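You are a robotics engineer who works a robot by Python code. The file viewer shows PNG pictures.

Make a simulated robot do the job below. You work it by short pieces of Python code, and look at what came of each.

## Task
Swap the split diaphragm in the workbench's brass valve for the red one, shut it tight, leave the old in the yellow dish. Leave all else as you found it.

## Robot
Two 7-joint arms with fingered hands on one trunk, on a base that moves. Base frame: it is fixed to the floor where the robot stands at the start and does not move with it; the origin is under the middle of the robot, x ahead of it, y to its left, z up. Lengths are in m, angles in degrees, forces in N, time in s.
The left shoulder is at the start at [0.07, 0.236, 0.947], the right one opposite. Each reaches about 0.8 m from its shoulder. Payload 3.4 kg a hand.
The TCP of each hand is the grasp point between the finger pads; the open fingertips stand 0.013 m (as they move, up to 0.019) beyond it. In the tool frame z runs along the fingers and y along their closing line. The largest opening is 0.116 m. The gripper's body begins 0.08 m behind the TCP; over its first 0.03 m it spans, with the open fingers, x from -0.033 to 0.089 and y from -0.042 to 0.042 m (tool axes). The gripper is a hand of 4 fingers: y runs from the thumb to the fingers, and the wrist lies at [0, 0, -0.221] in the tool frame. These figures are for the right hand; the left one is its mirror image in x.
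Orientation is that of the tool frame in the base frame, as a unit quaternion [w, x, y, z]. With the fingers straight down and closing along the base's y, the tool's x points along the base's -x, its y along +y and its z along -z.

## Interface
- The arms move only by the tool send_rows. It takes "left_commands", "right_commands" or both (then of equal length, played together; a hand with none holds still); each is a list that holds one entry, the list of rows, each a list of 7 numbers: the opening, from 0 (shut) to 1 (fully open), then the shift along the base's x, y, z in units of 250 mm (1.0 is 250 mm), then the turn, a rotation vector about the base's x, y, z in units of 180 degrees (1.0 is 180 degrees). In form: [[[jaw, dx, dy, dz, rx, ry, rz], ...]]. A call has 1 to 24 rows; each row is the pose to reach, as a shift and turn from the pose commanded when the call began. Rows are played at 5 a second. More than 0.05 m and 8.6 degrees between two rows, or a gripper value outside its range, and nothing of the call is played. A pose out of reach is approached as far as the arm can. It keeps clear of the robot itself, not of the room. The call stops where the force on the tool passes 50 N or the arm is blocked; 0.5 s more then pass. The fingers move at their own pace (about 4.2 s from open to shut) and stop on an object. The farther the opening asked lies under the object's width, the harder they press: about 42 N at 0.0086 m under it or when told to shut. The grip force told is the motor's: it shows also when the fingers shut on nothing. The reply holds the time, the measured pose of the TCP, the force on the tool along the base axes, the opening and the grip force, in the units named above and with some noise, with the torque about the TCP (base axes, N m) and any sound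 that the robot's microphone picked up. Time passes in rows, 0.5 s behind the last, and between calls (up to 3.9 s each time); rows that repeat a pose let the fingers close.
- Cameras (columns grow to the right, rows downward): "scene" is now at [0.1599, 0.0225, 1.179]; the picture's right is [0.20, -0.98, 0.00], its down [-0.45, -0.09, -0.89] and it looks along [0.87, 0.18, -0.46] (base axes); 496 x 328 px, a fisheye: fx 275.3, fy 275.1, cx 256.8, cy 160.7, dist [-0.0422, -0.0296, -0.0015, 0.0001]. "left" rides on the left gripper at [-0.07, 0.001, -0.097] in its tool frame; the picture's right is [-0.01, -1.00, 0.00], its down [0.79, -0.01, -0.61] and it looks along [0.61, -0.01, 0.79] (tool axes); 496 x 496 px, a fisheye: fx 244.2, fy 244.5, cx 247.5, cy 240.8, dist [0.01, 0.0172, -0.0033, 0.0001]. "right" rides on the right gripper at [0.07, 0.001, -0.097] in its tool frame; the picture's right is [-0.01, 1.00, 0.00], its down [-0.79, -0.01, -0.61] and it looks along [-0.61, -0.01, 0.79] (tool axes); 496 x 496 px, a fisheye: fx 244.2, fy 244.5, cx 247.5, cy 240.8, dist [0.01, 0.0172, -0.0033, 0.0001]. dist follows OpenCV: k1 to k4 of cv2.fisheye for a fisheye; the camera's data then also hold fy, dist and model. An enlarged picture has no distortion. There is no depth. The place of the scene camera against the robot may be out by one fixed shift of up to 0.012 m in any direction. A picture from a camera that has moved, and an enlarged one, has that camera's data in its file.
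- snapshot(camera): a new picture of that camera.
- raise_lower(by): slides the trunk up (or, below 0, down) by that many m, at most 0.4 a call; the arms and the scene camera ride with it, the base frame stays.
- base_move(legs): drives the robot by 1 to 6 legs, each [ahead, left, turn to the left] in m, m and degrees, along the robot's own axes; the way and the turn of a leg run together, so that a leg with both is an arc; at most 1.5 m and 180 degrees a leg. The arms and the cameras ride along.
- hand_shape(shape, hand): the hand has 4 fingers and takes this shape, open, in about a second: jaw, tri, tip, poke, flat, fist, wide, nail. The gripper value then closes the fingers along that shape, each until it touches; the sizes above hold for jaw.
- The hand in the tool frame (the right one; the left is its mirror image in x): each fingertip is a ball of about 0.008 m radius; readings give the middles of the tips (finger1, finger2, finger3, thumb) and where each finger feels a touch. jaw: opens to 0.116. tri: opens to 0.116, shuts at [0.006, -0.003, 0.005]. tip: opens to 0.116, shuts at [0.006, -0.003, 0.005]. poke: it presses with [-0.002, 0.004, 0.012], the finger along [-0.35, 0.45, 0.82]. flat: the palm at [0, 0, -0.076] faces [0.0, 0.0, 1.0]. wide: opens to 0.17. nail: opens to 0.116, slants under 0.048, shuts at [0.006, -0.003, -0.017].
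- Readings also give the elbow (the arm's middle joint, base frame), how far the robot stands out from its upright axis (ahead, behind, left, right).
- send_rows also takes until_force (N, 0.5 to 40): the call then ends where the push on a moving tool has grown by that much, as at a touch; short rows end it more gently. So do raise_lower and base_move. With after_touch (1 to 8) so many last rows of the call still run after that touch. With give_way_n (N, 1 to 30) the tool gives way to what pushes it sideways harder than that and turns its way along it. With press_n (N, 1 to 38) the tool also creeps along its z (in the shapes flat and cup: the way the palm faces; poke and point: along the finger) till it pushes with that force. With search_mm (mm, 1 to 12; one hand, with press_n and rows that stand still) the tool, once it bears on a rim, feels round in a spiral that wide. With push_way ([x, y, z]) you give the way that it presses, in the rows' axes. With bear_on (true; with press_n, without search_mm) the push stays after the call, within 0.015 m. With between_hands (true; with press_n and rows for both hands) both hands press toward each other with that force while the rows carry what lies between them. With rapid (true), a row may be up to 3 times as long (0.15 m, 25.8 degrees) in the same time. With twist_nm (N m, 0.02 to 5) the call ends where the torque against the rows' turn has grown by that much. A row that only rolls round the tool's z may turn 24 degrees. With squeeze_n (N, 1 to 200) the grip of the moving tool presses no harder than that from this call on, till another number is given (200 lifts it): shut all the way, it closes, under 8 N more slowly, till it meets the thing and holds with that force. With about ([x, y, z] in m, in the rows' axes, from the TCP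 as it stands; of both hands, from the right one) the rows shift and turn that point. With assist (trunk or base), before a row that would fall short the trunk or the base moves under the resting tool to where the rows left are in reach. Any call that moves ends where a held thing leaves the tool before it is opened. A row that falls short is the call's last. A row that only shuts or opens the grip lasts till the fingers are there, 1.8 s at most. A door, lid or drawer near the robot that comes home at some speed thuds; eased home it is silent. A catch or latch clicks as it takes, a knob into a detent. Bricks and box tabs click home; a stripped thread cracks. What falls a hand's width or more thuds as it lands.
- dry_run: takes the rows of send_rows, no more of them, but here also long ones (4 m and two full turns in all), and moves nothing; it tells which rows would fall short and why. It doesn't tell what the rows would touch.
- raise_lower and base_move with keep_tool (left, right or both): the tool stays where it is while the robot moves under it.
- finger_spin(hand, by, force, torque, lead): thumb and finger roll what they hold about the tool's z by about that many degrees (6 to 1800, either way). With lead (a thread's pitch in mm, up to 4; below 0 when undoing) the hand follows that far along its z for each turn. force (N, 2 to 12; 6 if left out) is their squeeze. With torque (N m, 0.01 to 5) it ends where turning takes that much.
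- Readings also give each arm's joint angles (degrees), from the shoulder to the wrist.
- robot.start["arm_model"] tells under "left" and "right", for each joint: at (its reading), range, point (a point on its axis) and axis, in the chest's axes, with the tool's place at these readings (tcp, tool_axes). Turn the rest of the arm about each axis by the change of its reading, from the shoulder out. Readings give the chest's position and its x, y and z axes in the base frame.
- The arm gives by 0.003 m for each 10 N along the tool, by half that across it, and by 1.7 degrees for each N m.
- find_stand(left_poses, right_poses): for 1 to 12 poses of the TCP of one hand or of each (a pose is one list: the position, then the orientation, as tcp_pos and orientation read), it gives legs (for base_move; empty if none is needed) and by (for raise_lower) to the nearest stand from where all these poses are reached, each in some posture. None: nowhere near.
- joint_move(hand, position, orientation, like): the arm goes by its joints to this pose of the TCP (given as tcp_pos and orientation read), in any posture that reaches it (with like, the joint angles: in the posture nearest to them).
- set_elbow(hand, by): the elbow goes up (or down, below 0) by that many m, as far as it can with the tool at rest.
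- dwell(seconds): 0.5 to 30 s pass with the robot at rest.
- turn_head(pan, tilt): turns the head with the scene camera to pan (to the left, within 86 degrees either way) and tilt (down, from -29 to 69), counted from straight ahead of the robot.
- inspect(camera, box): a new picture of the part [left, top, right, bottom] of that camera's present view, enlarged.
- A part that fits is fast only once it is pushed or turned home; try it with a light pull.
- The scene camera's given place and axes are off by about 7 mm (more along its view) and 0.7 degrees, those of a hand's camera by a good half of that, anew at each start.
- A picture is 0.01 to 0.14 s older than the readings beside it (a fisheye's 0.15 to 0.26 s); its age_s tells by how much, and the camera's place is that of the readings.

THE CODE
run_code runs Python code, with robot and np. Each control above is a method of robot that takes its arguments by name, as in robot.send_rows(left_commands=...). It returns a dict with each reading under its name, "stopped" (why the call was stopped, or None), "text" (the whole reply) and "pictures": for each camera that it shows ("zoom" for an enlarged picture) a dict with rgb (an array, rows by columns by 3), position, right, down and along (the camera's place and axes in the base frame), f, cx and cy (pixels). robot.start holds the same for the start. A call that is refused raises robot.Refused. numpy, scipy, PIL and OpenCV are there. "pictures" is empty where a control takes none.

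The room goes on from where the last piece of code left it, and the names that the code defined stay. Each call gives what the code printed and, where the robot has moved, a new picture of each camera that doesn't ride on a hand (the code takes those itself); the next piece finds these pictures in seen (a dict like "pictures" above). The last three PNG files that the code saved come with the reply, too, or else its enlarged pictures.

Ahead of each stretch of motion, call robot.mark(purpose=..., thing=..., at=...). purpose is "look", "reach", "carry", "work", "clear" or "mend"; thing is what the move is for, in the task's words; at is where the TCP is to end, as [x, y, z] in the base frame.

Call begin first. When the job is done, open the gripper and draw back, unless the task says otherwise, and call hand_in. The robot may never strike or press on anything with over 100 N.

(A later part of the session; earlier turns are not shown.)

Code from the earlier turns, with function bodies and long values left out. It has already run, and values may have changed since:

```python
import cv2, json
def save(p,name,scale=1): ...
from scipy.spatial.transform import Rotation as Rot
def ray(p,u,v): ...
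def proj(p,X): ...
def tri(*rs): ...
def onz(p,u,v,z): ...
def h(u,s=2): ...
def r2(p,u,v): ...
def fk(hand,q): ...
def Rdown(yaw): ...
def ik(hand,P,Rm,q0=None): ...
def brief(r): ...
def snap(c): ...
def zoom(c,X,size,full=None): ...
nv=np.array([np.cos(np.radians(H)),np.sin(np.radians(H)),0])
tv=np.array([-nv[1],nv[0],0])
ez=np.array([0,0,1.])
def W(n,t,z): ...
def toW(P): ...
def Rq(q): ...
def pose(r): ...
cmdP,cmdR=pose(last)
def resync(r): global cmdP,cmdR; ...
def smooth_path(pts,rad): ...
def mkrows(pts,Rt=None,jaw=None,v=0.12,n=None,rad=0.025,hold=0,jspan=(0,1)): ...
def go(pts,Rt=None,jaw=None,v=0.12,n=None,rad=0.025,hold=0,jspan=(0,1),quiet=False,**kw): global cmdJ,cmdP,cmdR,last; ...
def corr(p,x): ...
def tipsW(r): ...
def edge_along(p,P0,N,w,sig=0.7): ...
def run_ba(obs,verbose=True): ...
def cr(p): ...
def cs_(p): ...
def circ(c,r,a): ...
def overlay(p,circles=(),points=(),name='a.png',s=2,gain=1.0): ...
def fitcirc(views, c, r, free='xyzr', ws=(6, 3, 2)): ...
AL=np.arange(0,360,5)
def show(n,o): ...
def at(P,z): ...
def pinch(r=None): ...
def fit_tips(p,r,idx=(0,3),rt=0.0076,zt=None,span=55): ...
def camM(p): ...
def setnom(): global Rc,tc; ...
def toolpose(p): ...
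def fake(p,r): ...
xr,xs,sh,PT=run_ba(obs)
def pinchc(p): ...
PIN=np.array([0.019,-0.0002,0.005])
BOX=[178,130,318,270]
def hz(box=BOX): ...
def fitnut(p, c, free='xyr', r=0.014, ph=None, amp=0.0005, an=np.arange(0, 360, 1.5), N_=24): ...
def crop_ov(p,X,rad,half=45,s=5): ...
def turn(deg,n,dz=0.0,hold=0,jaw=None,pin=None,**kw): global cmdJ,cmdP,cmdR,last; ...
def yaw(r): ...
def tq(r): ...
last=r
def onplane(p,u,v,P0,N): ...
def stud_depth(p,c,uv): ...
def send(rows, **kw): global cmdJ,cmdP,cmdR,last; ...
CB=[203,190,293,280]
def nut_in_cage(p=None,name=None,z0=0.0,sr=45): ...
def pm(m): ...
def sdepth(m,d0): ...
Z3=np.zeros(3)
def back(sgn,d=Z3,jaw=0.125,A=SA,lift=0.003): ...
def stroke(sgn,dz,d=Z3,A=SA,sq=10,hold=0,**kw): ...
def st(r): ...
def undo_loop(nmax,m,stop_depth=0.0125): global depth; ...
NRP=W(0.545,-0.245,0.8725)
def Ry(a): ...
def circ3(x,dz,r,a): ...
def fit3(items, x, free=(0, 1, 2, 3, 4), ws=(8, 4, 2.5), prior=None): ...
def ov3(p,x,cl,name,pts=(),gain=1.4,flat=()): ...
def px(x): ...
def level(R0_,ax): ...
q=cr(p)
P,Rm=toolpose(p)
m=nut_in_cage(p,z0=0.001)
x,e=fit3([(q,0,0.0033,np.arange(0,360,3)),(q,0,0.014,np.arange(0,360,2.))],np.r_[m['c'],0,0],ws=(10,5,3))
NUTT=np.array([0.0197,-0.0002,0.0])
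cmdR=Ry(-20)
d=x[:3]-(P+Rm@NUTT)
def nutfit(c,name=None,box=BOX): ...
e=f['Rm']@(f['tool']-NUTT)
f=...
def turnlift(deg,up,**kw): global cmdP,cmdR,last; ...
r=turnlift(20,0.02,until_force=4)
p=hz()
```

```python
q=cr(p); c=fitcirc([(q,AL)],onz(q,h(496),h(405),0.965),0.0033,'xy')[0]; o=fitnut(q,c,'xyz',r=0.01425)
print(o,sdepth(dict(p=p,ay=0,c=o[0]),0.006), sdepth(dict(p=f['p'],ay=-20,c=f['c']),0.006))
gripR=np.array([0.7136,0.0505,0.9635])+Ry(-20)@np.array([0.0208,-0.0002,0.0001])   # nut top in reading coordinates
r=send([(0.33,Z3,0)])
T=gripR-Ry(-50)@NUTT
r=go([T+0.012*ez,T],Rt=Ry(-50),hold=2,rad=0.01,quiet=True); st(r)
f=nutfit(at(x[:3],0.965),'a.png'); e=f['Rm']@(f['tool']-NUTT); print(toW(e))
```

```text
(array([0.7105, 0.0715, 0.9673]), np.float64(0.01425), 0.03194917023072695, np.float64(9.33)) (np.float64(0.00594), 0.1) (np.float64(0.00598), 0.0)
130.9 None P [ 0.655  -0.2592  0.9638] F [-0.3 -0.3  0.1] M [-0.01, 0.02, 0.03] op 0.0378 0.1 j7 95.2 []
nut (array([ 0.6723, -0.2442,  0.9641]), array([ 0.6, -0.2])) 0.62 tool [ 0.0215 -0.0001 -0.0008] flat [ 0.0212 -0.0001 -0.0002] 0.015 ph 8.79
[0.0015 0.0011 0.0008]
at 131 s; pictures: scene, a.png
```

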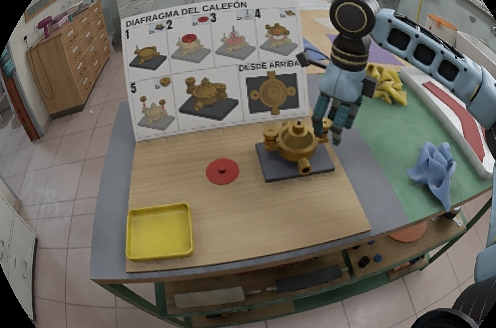

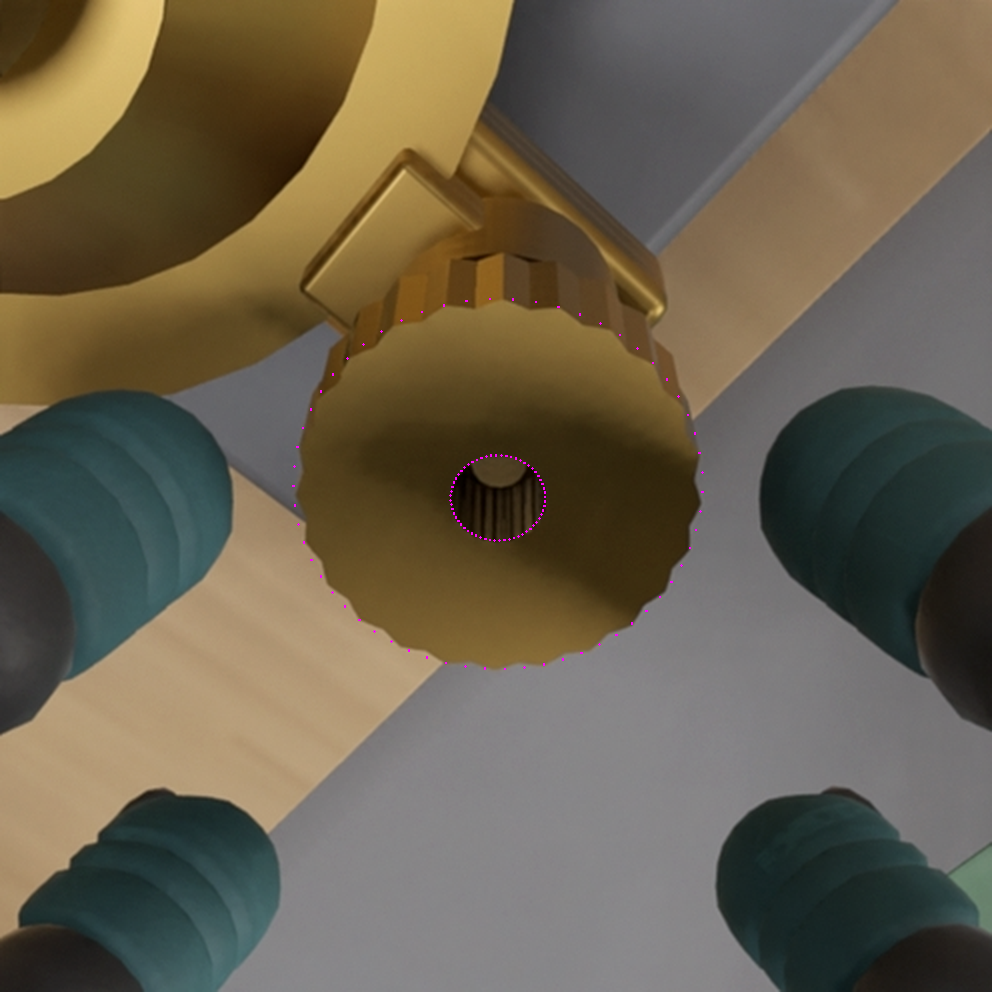

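```python
e=f['c']-(f['P']+f['Rm']@NUTT)-0.0005*ez
r=send([(0,e,0)]*3,squeeze_n=14); st(r)
f=nutfit(f['c'])
if r['right_finger_force']<10: r=send([(0,Z3,0)]*3); st(r); f=nutfit(f['c'])
r=turn(150,18,dz=0.0025,hold=2); st(r)
f=nutfit(f['c']+0.002*ez,'a.png')
```

```text
132.2 None P [ 0.6558 -0.2578  0.963 ] F [-0.3 -0.2  0.2] M [-0.02, 0.02, 0.01] op 0.0213 0.0 j7 95.3 []
nut (array([ 0.6729, -0.246 ,  0.9657]), array([ 0.4, -0.2])) 0.67 tool [ 0.0203  0.0002 -0.0011] flat [ 0.0201  0.0002 -0.0008] 0.02 ph 9.2
133.5 None P [ 0.6557 -0.2582  0.9629] F [ 0.1 -0.7 -0.1] M [-0.06, 0.04, 0.01] op 0.0173 6.4 j7 95.3 []
nut (array([ 0.6732, -0.2457,  0.9662]), array([ 0.5, -0.6])) 0.62 tool [ 0.021  -0.0001 -0.0018] flat [ 0.0206 -0.0002 -0.0011] 0.022 ph 9.26
138.2 None P [ 0.687  -0.2425  0.9648] F [-3.  -1.2 -0.6] M [-0.03, 0.04, -0.08] op 0.0159 14.2 j7 -57.0 []
nut (array([ 0.6765, -0.2462,  0.9636]), array([-0.2,  0.6])) 1.1 tool [ 0.0103 -0.0017  0.0032] flat [ 0.0115 -0.0017  0.0008] 0.179 ph 10.84
at 138 s; pictures: scene, a.png
```

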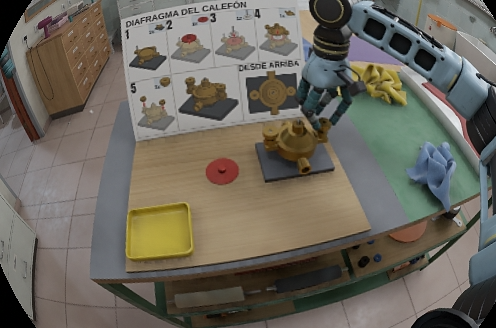

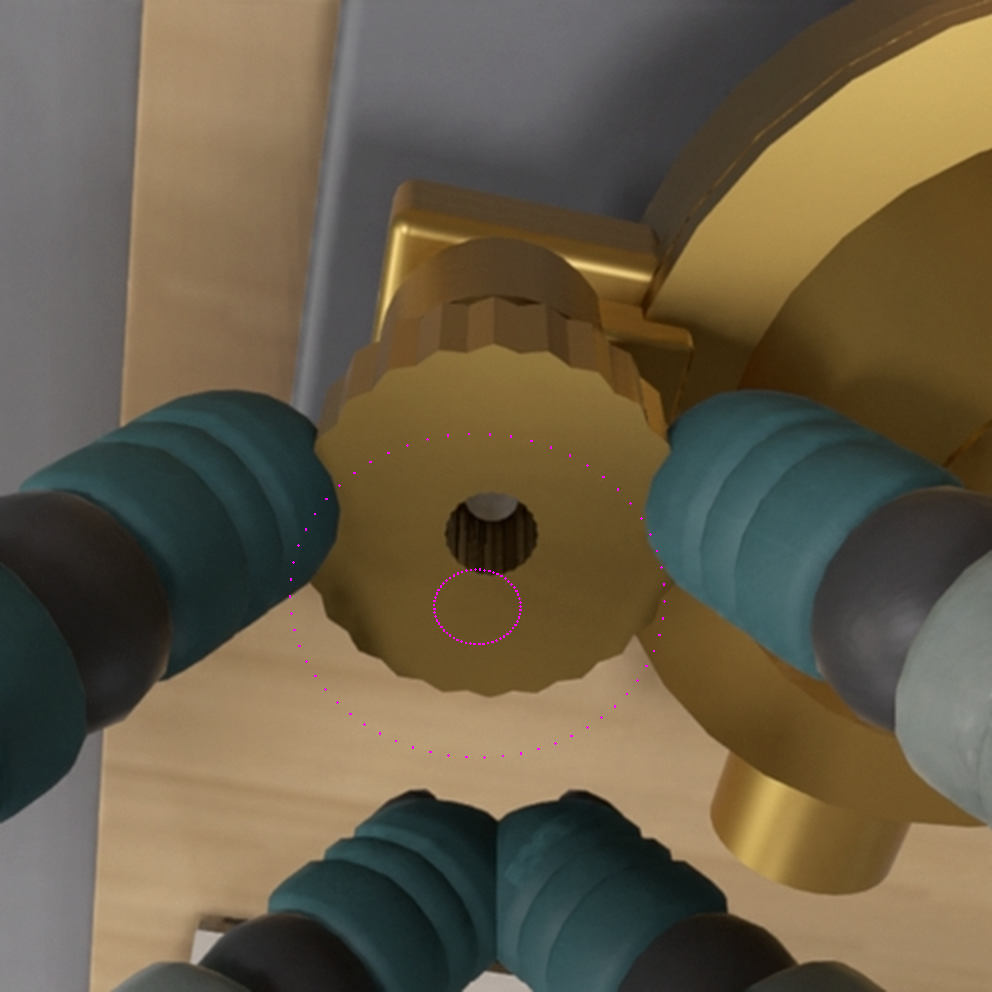

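```python
def findcirc(q,ce,rads,sr=45,cap=0.4):
    g=np.log(cv2.GaussianBlur(np.array(q['rgb']).astype(np.float32),(0,0),1.2).sum(2)+20)
    gx=cv2.Sobel(g,cv2.CV_32F,1,0);gy=cv2.Sobel(g,cv2.CV_32F,0,1)
    uv0=proj(q,ce)[0]; a=np.arange(0,360,6.); du,dv=np.meshgrid(np.arange(-sr,sr+1),np.arange(-sr,sr+1)); sc=0
    for r_ in rads:
        E=proj(q,circ(ce,r_,a)); T=proj(q,circ(ce,r_,a+1))-E; N=np.c_[T[:,1],-T[:,0]];N/=np.linalg.norm(N,axis=1)[:,None]
        U=(np.round(E[:,0]).astype(int)+du[...,None]).clip(0,495);Vv=(np.round(E[:,1]).astype(int)+dv[...,None]).clip(0,495)
        sc=sc+np.minimum(abs(gx[Vv,U]*N[:,0]+gy[Vv,U]*N[:,1]),cap).mean(2)
    k=np.unravel_index(np.argmax(sc),sc.shape)
    return onz(q,uv0[0]+du[k],uv0[1]+dv[k],ce[2])
def nutfit(c=None,name=None,box=BOX,p=None):
    p=p or hz(box);q=cr(p);P,Rm=toolpose(p)
    if c is None: c=P+Rm@NUTT
    c=findcirc(q,c,[0.0033,0.0033,0.014],sr=50)
    c=fitcirc([(q,AL)],c,0.0033,'xy',ws=(3,2))[0]
    o=fitnut(q,c,'xyz',r=0.01425)
    x,e=fit3([(q,0,0.0033,np.arange(0,360,3)),(q,0,0.014,np.arange(0,360,2.))],np.r_[o[0],0,0],ws=(6,3))
    ay=np.degrees(np.arctan2(Rm[:,1]@tv,Rm[:,1]@nv))
    print('nut',px(x),e,'tool',Rm.T@(x[:3]-P),'flat',Rm.T@(o[0]-P),round(o[2],3),'ph',o[3],'rel',round((o[3]-ay)%15,1))
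    if name: ov3(q,x,[(0,.0033),(0,.01425)],name,gain=1.1)
    return dict(x=x,P=P,Rm=Rm,p=p,ph=o[3],res=o[2],c=o[0],tool=Rm.T@(x[:3]-P),flat=Rm.T@(o[0]-P),ay=ay)
f=nutfit(name='a.png'); print(sdepth(f,0.0062))
```

```text
nut (array([ 0.6689, -0.2464,  0.9659]), array([0.3, 0.8])) 0.39 tool [ 0.0178 -0.0006  0.001 ] flat [ 0.0175 -0.0006  0.0017] 0.021 ph 9.32 rel 14.2
(np.float64(0.006), 0.0)
at 138 s; pictures: a.png
```

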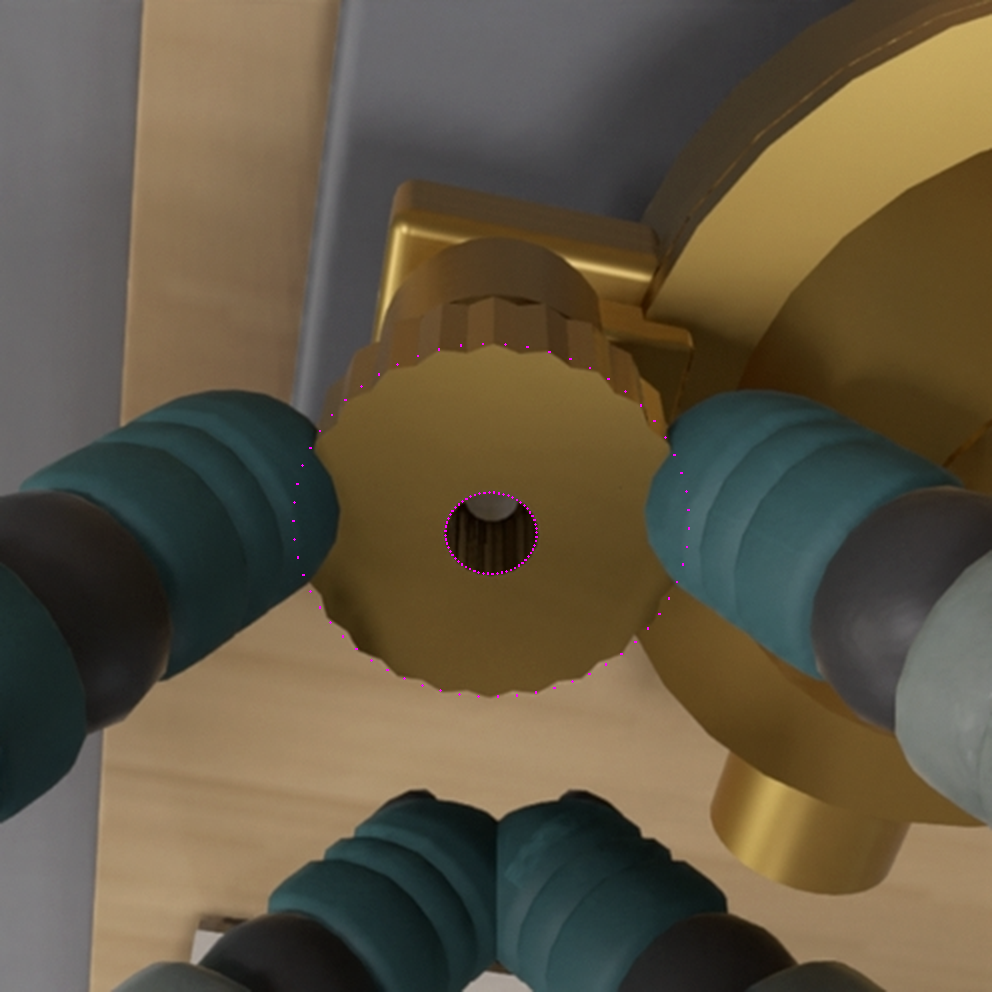

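```python
e=f['c']-(f['P']+f['Rm']@NUTT)-0.0005*ez; print(toW(e))
r=send([(0,e*0.5,0),(0,e,0),(0,e,0),(0,e,0)],squeeze_n=25); st(r); print(tq(r))
f=nutfit()
r=turn(7,1,hold=2); st(r); print(tq(r))
f=nutfit(name='a.png')
```

```text
[ 0.0023  0.     -0.0022]
139.7 None P [ 0.6884 -0.2424  0.9637] F [-10.7  -1.2   2.2] M [0.0, 0.08, -0.08] op 0.016 24.8 j7 -57.5 []
[ 0.0531  0.0017 -0.0643]
nut (array([ 0.6703, -0.2472,  0.9638]), array([ 0.8, -1. ])) 0.52 tool [ 0.0176 -0.0003  0.0015] flat [ 0.0179 -0.0003  0.0009] 0.021 ph 9.19 rel 14.1
141.0 None P [ 0.6895 -0.2402  0.964 ] F [-6.1 -2.   3.7] M [-0.02, 0.09, -0.03] op 0.0162 24.4 j7 -64.1 []
[ 0.0509  0.016  -0.0299]
nut (array([ 0.6712, -0.2472,  0.9645]), array([ 0.2, -0.8])) 0.56 tool [ 0.0195 -0.0004  0.0012] flat [ 0.0197 -0.0004  0.0008] 0.023 ph 9.35 rel 6.9
at 141 s; pictures: scene, a.png
```

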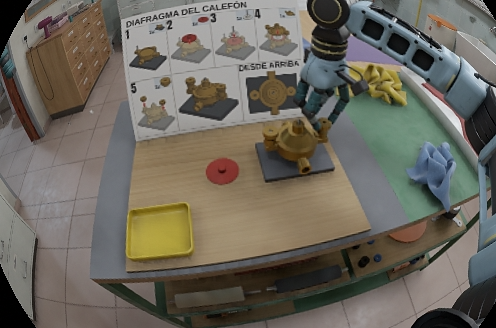

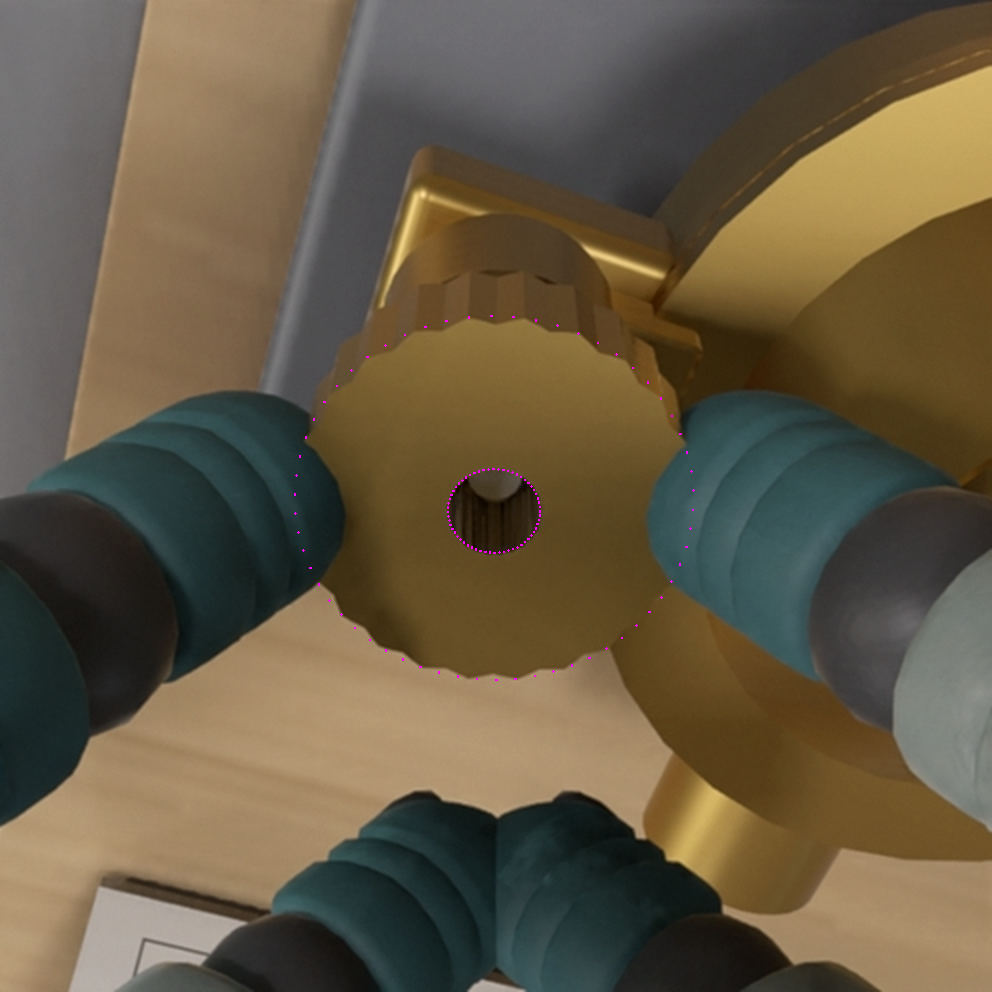

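```python
d=W(-0.0009,-0.0003,0.0006)
r=send([(0,d,0)]*3); st(r); print(tq(r))
r=turn(-22,3,hold=2); st(r); print(tq(r))
f=nutfit(name='a.png')
```

```text
142.3 None P [ 0.6892 -0.2403  0.9642] F [-4.  -0.8  1.4] M [-0.02, 0.08, -0.04] op 0.0162 24.9 j7 -64.0 []
[ 0.0102  0.0448 -0.03  ]
144.0 None P [ 0.6889 -0.2475  0.9632] F [-5.  -1.7  1.5] M [0.02, 0.02, 0.06] op 0.0163 24.9 j7 -43.2 []
[ 0.0492 -0.026   0.0214]
nut (array([ 0.6706, -0.2469,  0.9645]), array([ 0.1, -1.1])) 0.5 tool [ 0.0191 -0.0006  0.0016] flat [ 0.0193 -0.0006  0.001 ] 0.017 ph 4.29 rel 8.8
at 144 s; pictures: scene, a.png
```

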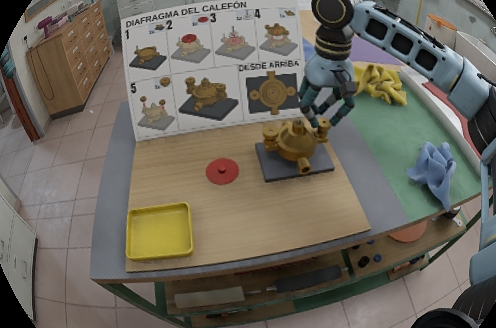

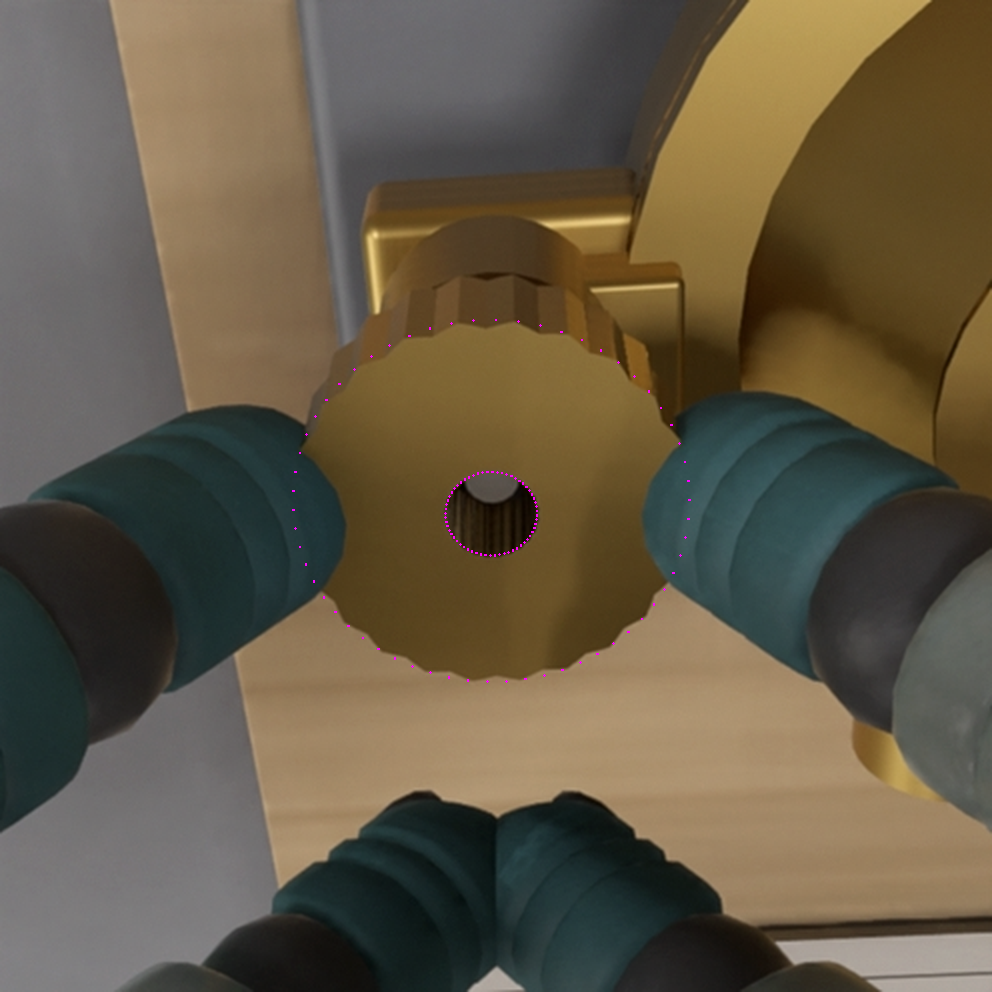

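```python
r=turn(23,3); st(r)
d=W(-0.0005,-0.0002,0)
r=send([(0,d+ez*0.0006*i,0) for i in range(1,6)]+[(0,d+ez*0.003,0)]*2,until_force=9); brief(r)
f=nutfit(name='a.png')
```

```text
145.3 None P [ 0.6885 -0.241   0.9657] F [-3.5 -1.3  2. ] M [-0.02, 0.03, 0.01] op 0.0163 25.0 j7 -64.7 []
clock: 147.4
right_tcp_pos: [0.7244, 0.0843, 0.9684]
right_orientation: [0.001, -0.373, 0.928, 0.001]
right_force: [0.1, -0.4, -0.5]
right_mean force: [-0.55, 0.05, -0.66]
right_moment: [-0.01, -0.04, -0.02]
right_opening: 0.0162
right_finger_force: 24.8
right_shape: tip
right_fingertips: [[0.0194, 0.0177, 0.0039], [-0.0196, 0.0044, 0.0043], [-0.0189, -0.0055, 0.004], [0.0192, -0.0182, 0.0034]]
right_touch: [[0.0179, 0.0134, 0.0031], -, -, [0.0187, -0.0138, 0.0044]]
right_joint angles: [98.2, 45.2, -84.5, 88.1, 95.4, -101.2, -64.6]
right joints allow a turn about the tool's z of: [240.0, -100.0]
robot x, y, heading: [0.1652, 0.067, 25.8]
chest position: [0.1625, 0.0647, 1.0946]
nut (array([ 0.6705, -0.2467,  0.9671]), array([-0.1, -0.3])) 0.48 tool [ 0.0192 -0.0003  0.0013] flat [ 0.0193 -0.0003  0.0012] 0.043 ph 9.4 rel 6.4
at 147 s; pictures: scene, a.png
```

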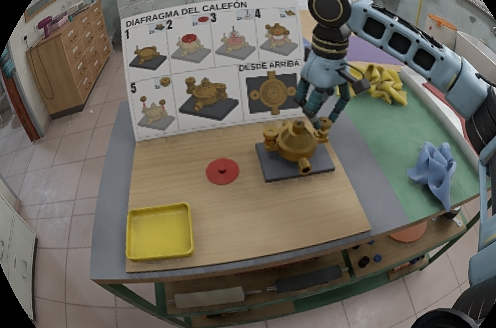

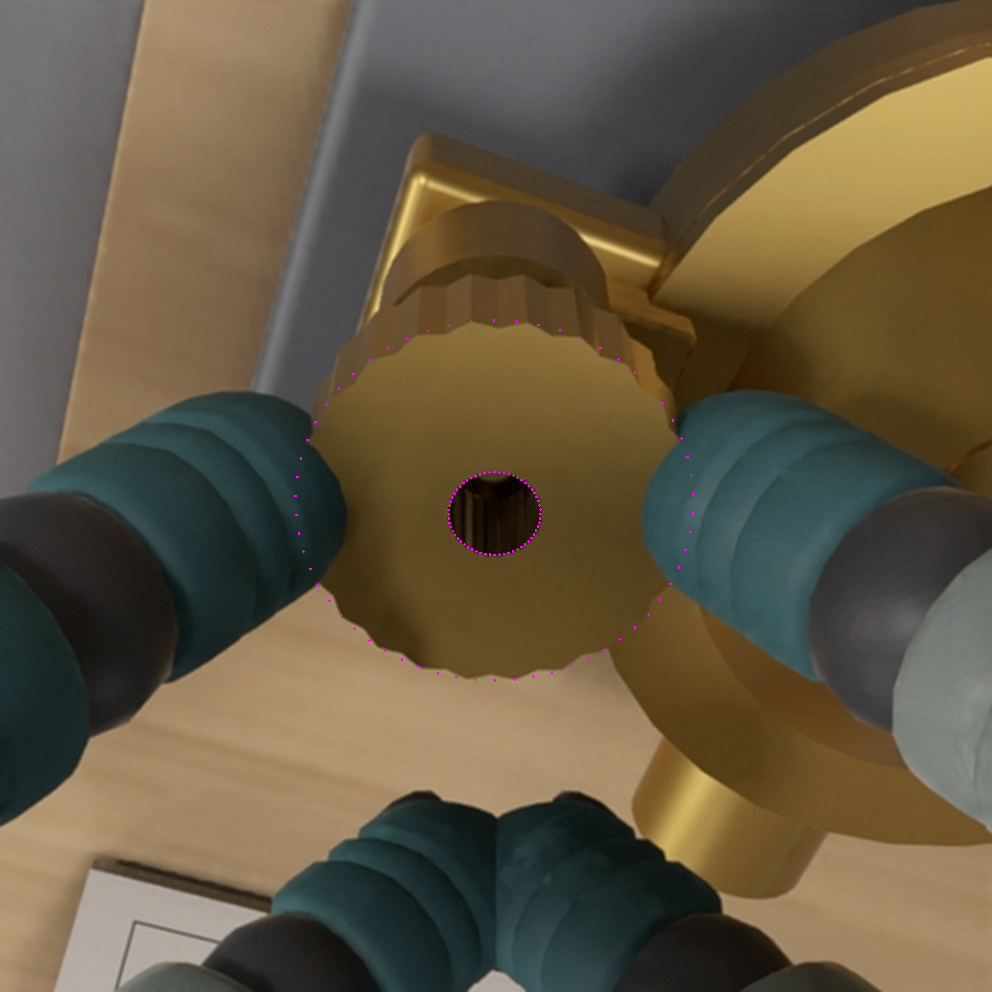

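```python
resync(last); cmdR=pose(last)[1]
Rt=Ry(90); T=at(NRP,0.8865)-Rt@np.array([0.0193,0,0.0012])
robot.mark(purpose='carry',thing='right knurled nut of the brass valve',at=list(T))
r=go([cmdP+0.018*ez],n=4,quiet=True); st(r)
r=go([at(0.5*(cmdP+T),0.99),at(T,0.945),T+0.008*ez],Rt=Rt,rad=0.05,quiet=True); st(r)
r=go([T-0.004*ez],n=6,until_force=2,quiet=True); st(r)
f=nutfit(name='a.png')
```

```text
148.9 None P [ 0.6899 -0.2391  0.9857] F [-0.4  0.4 -0.7] M [0.02, 0.02, 0.0] op 0.0162 25.2 j7 -64.9 []
151.2 None P [ 0.5645 -0.2453  0.8942] F [ 0.3 -0.1 -0.1] M [-0.01, -0.02, 0.01] op 0.0162 25.4 j7 -32.1 []
152.8 stopped in row 6 (right hand): the force on the tool changed by as much as was asked; the commanded pose now lies on the row's line, as far along as the tool got P [ 0.5658 -0.2452  0.8863] F [-0.7  0.6  0. ] M [0.0, 0.01, 0.01] op 0.0162 25.5 j7 -32.2 []
nut (array([ 0.5455, -0.2474,  0.8863]), array([-0.5, -0.6])) 0.39 tool [ 0.0193 -0.0004  0.0009] flat [ 0.0194 -0.0004  0.0007] 0.04 ph 6.34 rel 6.3
at 153 s; pictures: scene, a.png
```

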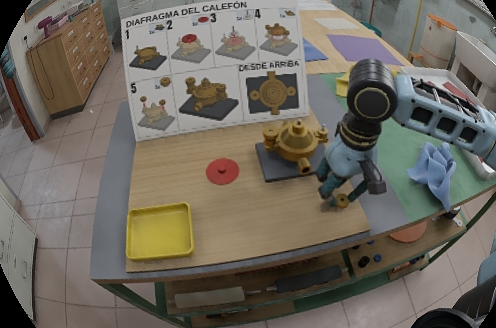

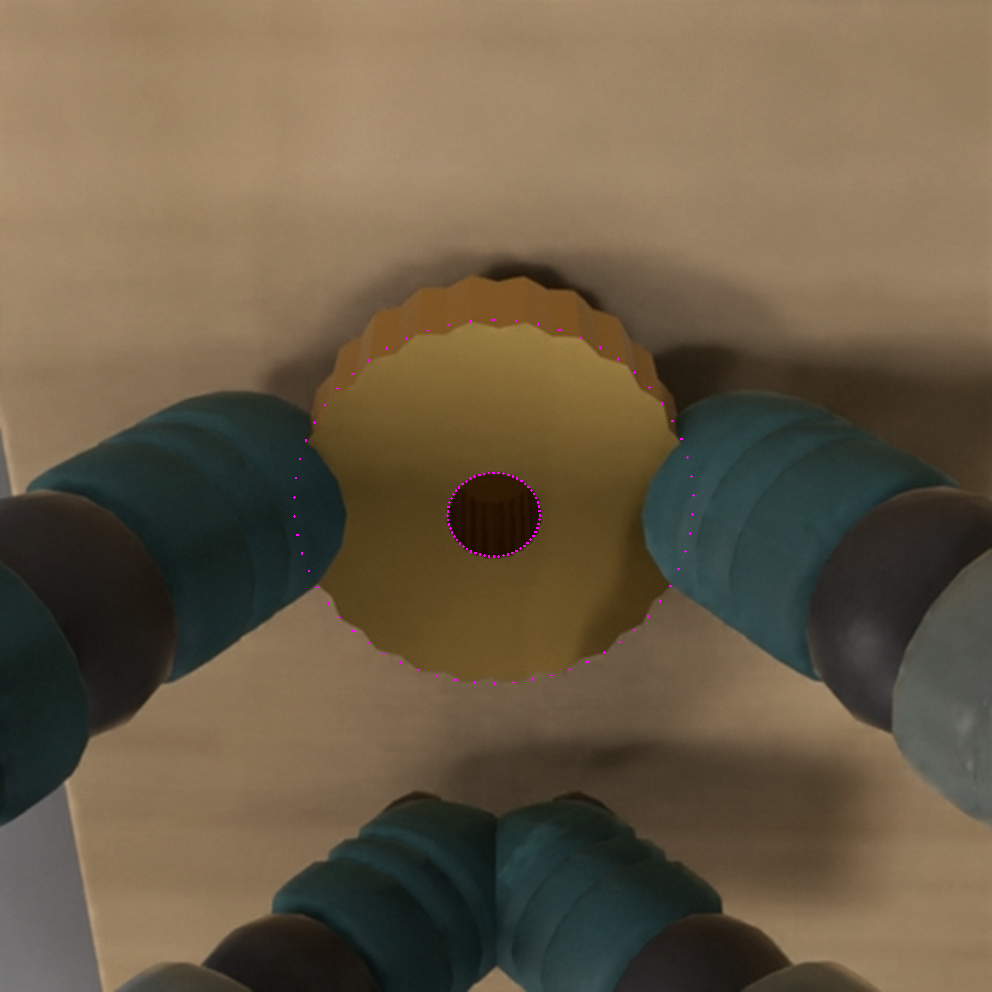

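```python
robot.mark(purpose='clear',thing='right knurled nut of the brass valve',at=list(cmdP+0.03*ez))
r=send([(0.33,Z3,0)]); st(r); print(r.get('right_touch'))
f=nutfit(name='a.png'); parkR=dict(P=pose(r)[0],R=Ry(90),tool=f['flat'])
assert r.get('right_touch') is None and r['right_opening']>0.035 and f['res']<0.05
robot.mark(purpose='reach',thing='left knurled nut of the brass valve',at=list(at(PT['NL'],0.961)))
NLr=W(0.6734,-0.1408,0.9602)
r=go([at(cmdP,0.985),at(NLr,1.015),at(NLr,0.980)],Rt=Ry(-40),rad=0.05,n=23,hold=1,jaw=0.15,jspan=(0.3,1),quiet=True); st(r)
f=nutfit(NLr,'b.png',box=[190,140,310,260]); print(toW(f['c']-f['P']),sdepth(f,0.002))
```

```text
154.1 None P [ 0.5657 -0.2451  0.8863] F [-0.  -0.2 -0. ] M [0.01, 0.01, 0.0] op 0.0382 0.0 j7 -32.1 []
None
nut (array([ 0.5455, -0.2474,  0.8865]), array([ 0.1, -0.1])) 0.4 tool [ 0.0193 -0.0004  0.0008] flat [ 0.0192 -0.0004  0.001 ] 0.019 ph 7.81 rel 7.8
159.1 None P [ 0.6723 -0.1401  0.98  ] F [ 0.2  0.1 -0.2] M [0.01, -0.01, 0.03] op 0.0169 0.0 j7 95.5 []
nut (array([ 0.6753, -0.1423,  0.9586]), array([0.2, 0.4])) 0.36 tool [0.0008 0.0012 0.0213] flat [0.0007 0.0012 0.0215] 0.029 ph 13.1 rel 7.8
[ 0.0013 -0.0003 -0.0215] (np.float64(0.00196), 0.02)
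at 159 s; pictures: scene, a.png, b.png
```

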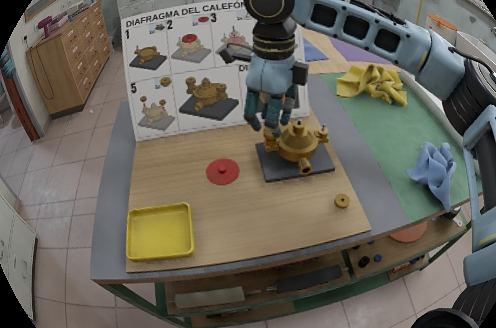

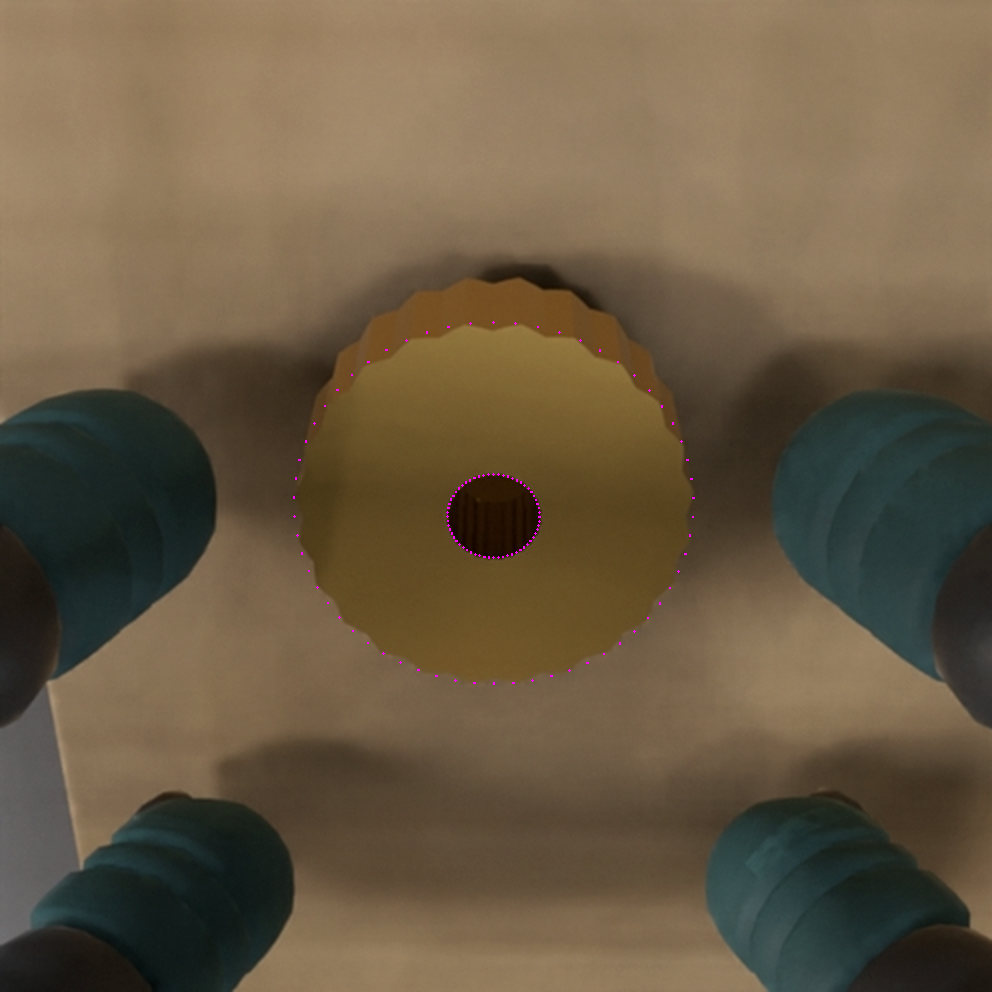

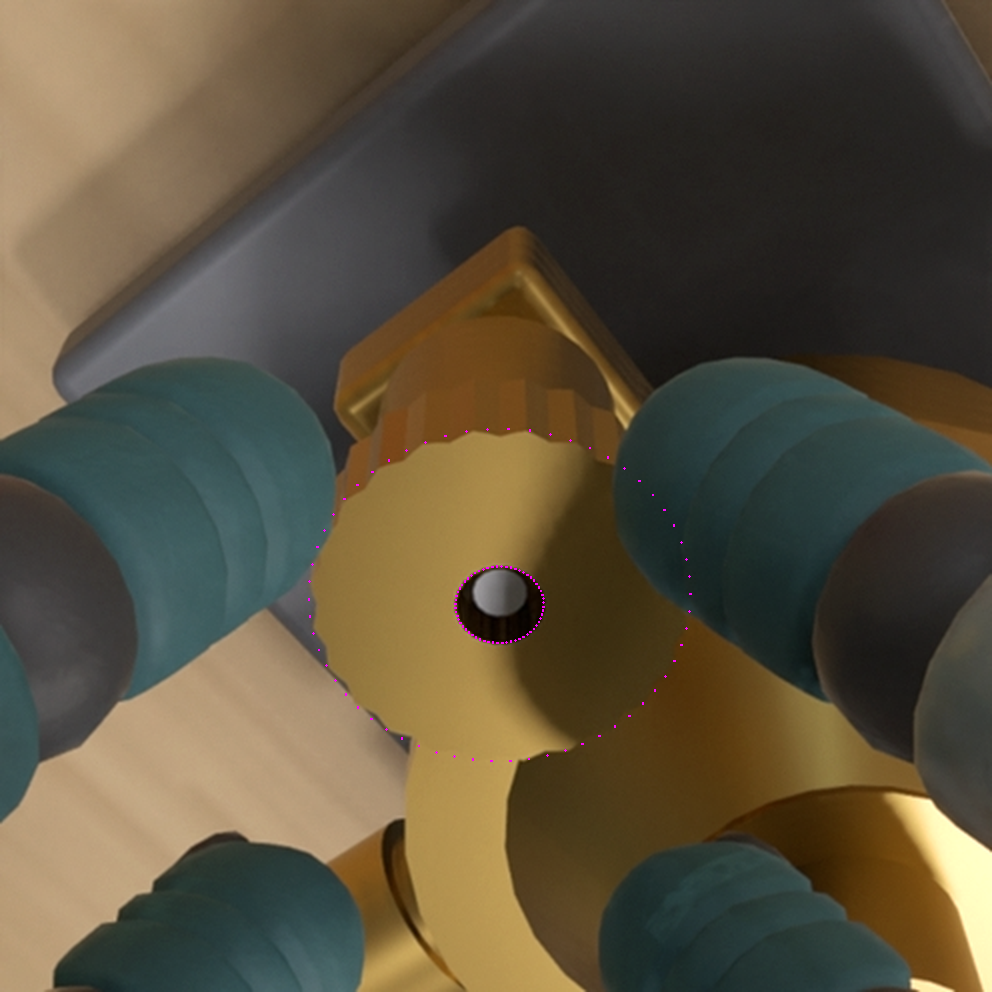

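```python
CAGE=np.array([0.0007,-0.0002,0.0004])
d=f['c']-(f['P']+f['Rm']@CAGE)
r=go([cmdP+d],Rt=Ry(-90),hold=1,quiet=True); st(r)
m=nut_in_cage(); pm(m)
e=m['Rm']@(m['tool']-CAGE); print(toW(e))
assert np.linalg.norm(e)<0.003 and m['res']<0.05
robot.mark(purpose='work',thing='left knurled nut of the brass valve',at=list(cmdP+0.004*ez))
r=send([(0,e*0.7,0),(0,e*0.7,0),(0,e*0.7,0),(0,e*0.7,0),(0,e*0.7,0),(0,e*0.7,11),(0,e*0.7,22),(0,e*0.7,22)],squeeze_n=10); st(r)
m2=nut_in_cage(name='a.png'); pm(m2); print(m['ph'],m2['ph'],sdepth(m2,0.002))
```

```text
161.5 None P [ 0.6733 -0.1421  0.9596] F [ 0.  -0.1  0.2] M [0.0, 0.03, 0.01] op 0.0169 0.1 j7 145.8 []
nut [ 0.6752 -0.1434  0.9604] {'tool': array([ 0.0013,  0.0003, -0.    ]), 'off': array([ 0.0013, -0.0003, -0.    ]), 'res': 0.018, 'phrel': 13.0}
[ 0.0006 -0.0005  0.0004]
165.0 None P [ 0.6734 -0.1411  0.9606] F [-0.1  1.  -0.1] M [-0.04, -0.03, 0.01] op 0.0 6.9 j7 124.0 []
nut [ 0.6753 -0.1424  0.9598] {'tool': array([ 0.0007, -0.0004, -0.0002]), 'off': array([0.0005, 0.0006, 0.0002]), 'res': 0.018, 'phrel': 10.9}
13.04 2.77 (np.float64(0.00206), 0.09)
at 165 s; pictures: scene, a.png
```

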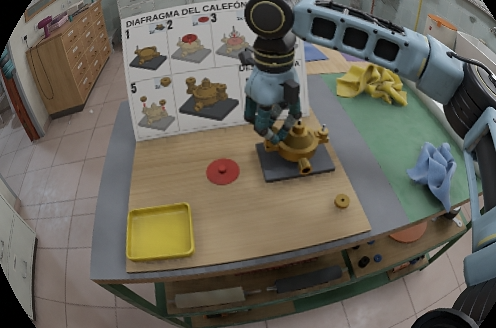

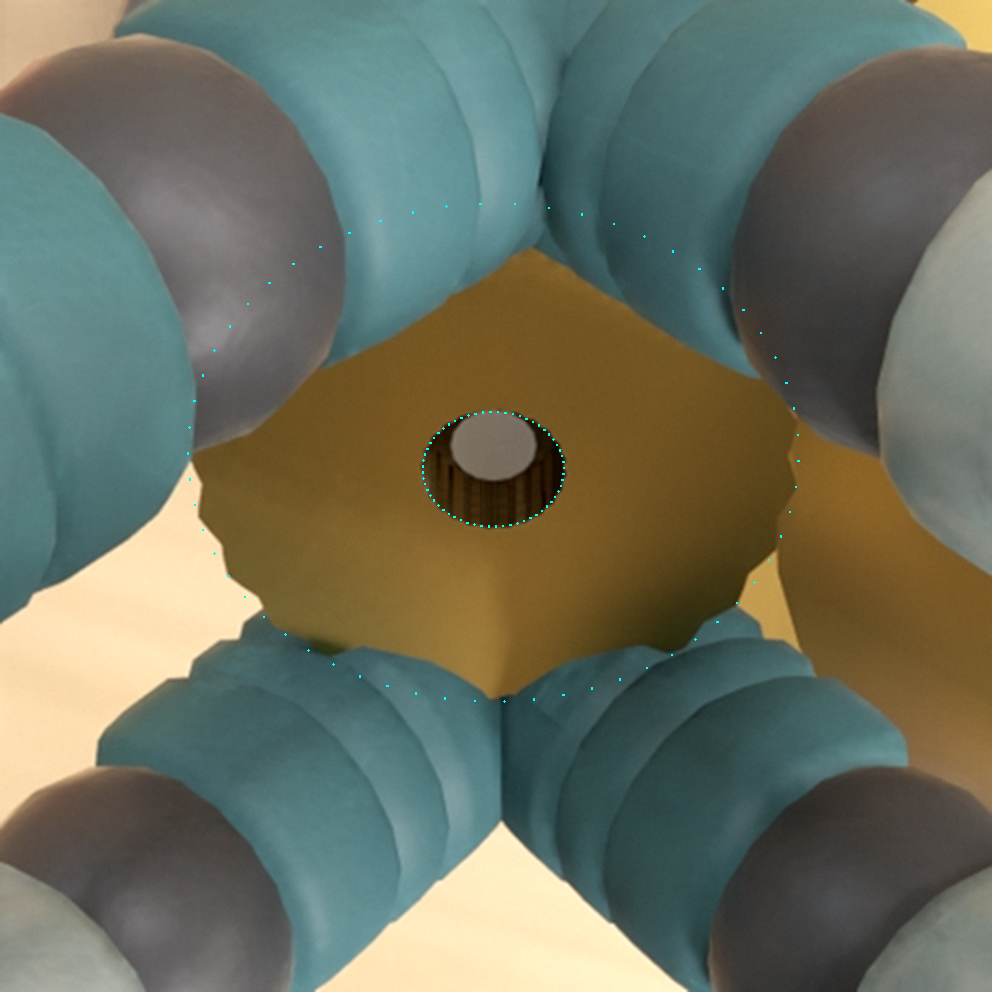

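```python
n=13; r=send([(0,ez*0.00078*i/n,280*i/n) for i in range(1,n+1)]); st(r)
m=nut_in_cage(); depth=sdepth(m,0.0028)[0]; pm(m); print(depth)
assert depth>0.0026
for k in range(3):
    e=m['Rm']@(m['tool']-CAGE); e=np.clip(e*0.5,-0.0007,0.0007)
    r=back(-1,e); m1=nut_in_cage(); print('open',m1['off'],m1['res'],sdepth(m1,depth))
    assert not r['stopped'] and m1['res']<0.05 and np.abs(m1['off']).max()<0.003
    r=stroke(1,0.00086,sq=8); st(r); m=nut_in_cage(); depth=sdepth(m,depth+0.00086)[0]; print(' shut',m['off'],m['res'],depth)
    assert not r['stopped'] and m['res']<0.06
nut_in_cage(m['p'],name='a.png'); print(m['ay'])
```

```text
168.3 None P [ 0.673  -0.1419  0.9603] F [ 1.5  3.4 -0.4] M [-0.01, -0.02, -0.03] op 0.0 10.7 j7 -155.6 []
nut [ 0.6756 -0.142   0.9601] {'tool': array([ 0.0006, -0.0005,  0.    ]), 'off': array([ 0.0007, -0.0003, -0.    ]), 'res': 0.015, 'phrel': 9.5}
0.00274
open [0.001  0.0015 0.0004] 0.026 (np.float64(0.0028), 0.09)
177.2 None P [ 0.6724 -0.1422  0.96  ] F [-2.   1.3 -0.2] M [-0.04, -0.05, 0.0] op 0.0001 7.7 j7 -155.5 []
 shut [ 0.0013 -0.0005  0.0007] 0.014 0.00351
open [ 0.0005  0.0011 -0.0003] 0.021 (np.float64(0.0036), 0.08)
186.0 None P [ 0.6738 -0.1418  0.9618] F [-2.1  3.5 -0.3] M [0.0, 0.04, -0.02] op 0.0002 8.1 j7 -155.5 []
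 shut [ 0.0007 -0.0002 -0.0001] 0.014 0.00441
open [ 0.0006  0.0009 -0.001 ] 0.025 (np.float64(0.00447), 0.08)
194.9 None P [ 0.6738 -0.1422  0.9639] F [-3.6  2.1 -0.2] M [-0.02, 0.01, -0.03] op 0.0 8.2 j7 -155.8 []
 shut [ 0.001  -0.0001 -0.0005] 0.014 0.00521
-147.69645020758313
at 195 s; pictures: scene, a.png
```

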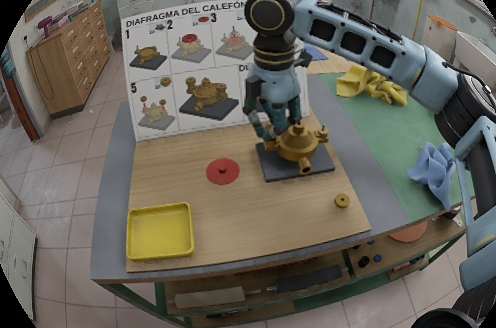

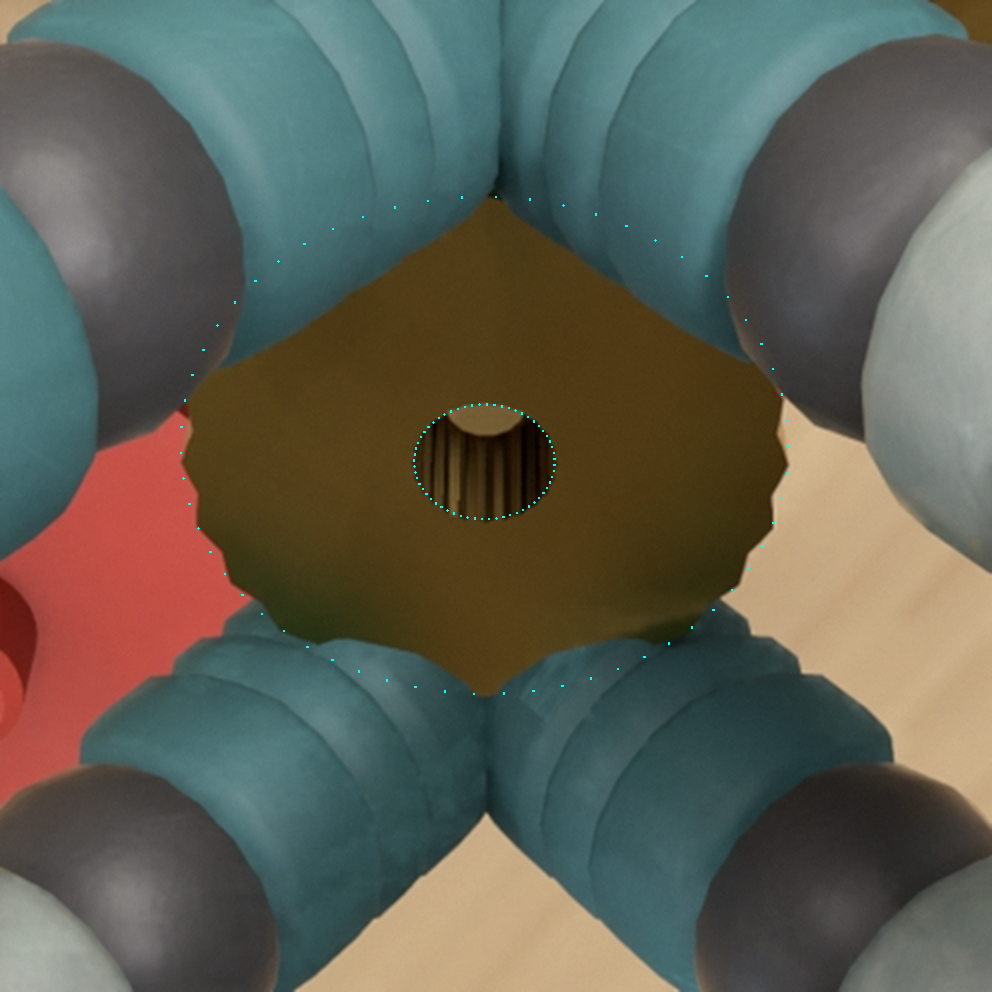

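```python
e=m['Rm']@(m['tool']-CAGE); e=np.clip(e*0.5,-0.0007,0.0007)-0.0005*ez
r=back(-1,e); m1=nut_in_cage(); print('open',m1['off'],m1['res'],sdepth(m1,depth))
r=stroke(1,0.0006,A=255,sq=8); st(r); m=nut_in_cage(); print(' shut',m['off'],m['res'],sdepth(m,0.0059))
r=send([(0.33,Z3,0)]); st(r)
f=nutfit(m['c'],'a.png',box=CB); print(sdepth(f,0.0059),f['ay'])
assert f['res']<0.05
d=f['c']-(f['P']+f['Rm']@NUTT)-0.0008*ez
r=go([cmdP+d],n=4,hold=2,quiet=True); st(r)
f=nutfit(name='b.png'); print(sdepth(f,0.0059))
```

```text
open [-0.0001  0.0006  0.    ] 0.022 (np.float64(0.00536), 0.06)
203.5 None P [ 0.6745 -0.143   0.9645] F [-1.1  0.1  0. ] M [0.01, -0.03, 0.03] op 0.0 8.0 j7 -95.7 []
 shut [ 0.0002 -0.0006  0.0002] 0.074 (np.float64(0.00702), 1.32)
204.7 None P [ 0.6737 -0.1432  0.9633] F [-0.7  0.6 -0.2] M [-0.01, 0.03, 0.01] op 0.0379 0.0 j7 -95.6 []
nut (array([ 0.6744, -0.1446,  0.9637]), array([-0.2,  0.2])) 0.77 tool [0.0008 0.0014 0.    ] flat [0.0005 0.0014 0.0004] 0.016 ph 1.12 rel 14.4
(np.float64(0.00594), 1.23) 151.76364053300523
206.1 None P [ 0.6819 -0.1246  0.9641] F [0.1 0.2 0.2] M [0.03, 0.02, -0.04] op 0.0374 0.1 j7 -95.3 []
nut (array([ 0.6741, -0.1431,  0.966 ]), array([0.1, 0.3])) 0.57 tool [ 0.0192 -0.001  -0.0014] flat [ 0.0191 -0.001  -0.0012] 0.02 ph 1.13 rel 14.4
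(np.float64(0.00592), 1.0)
at 206 s; pictures: scene, a.png, b.png
```

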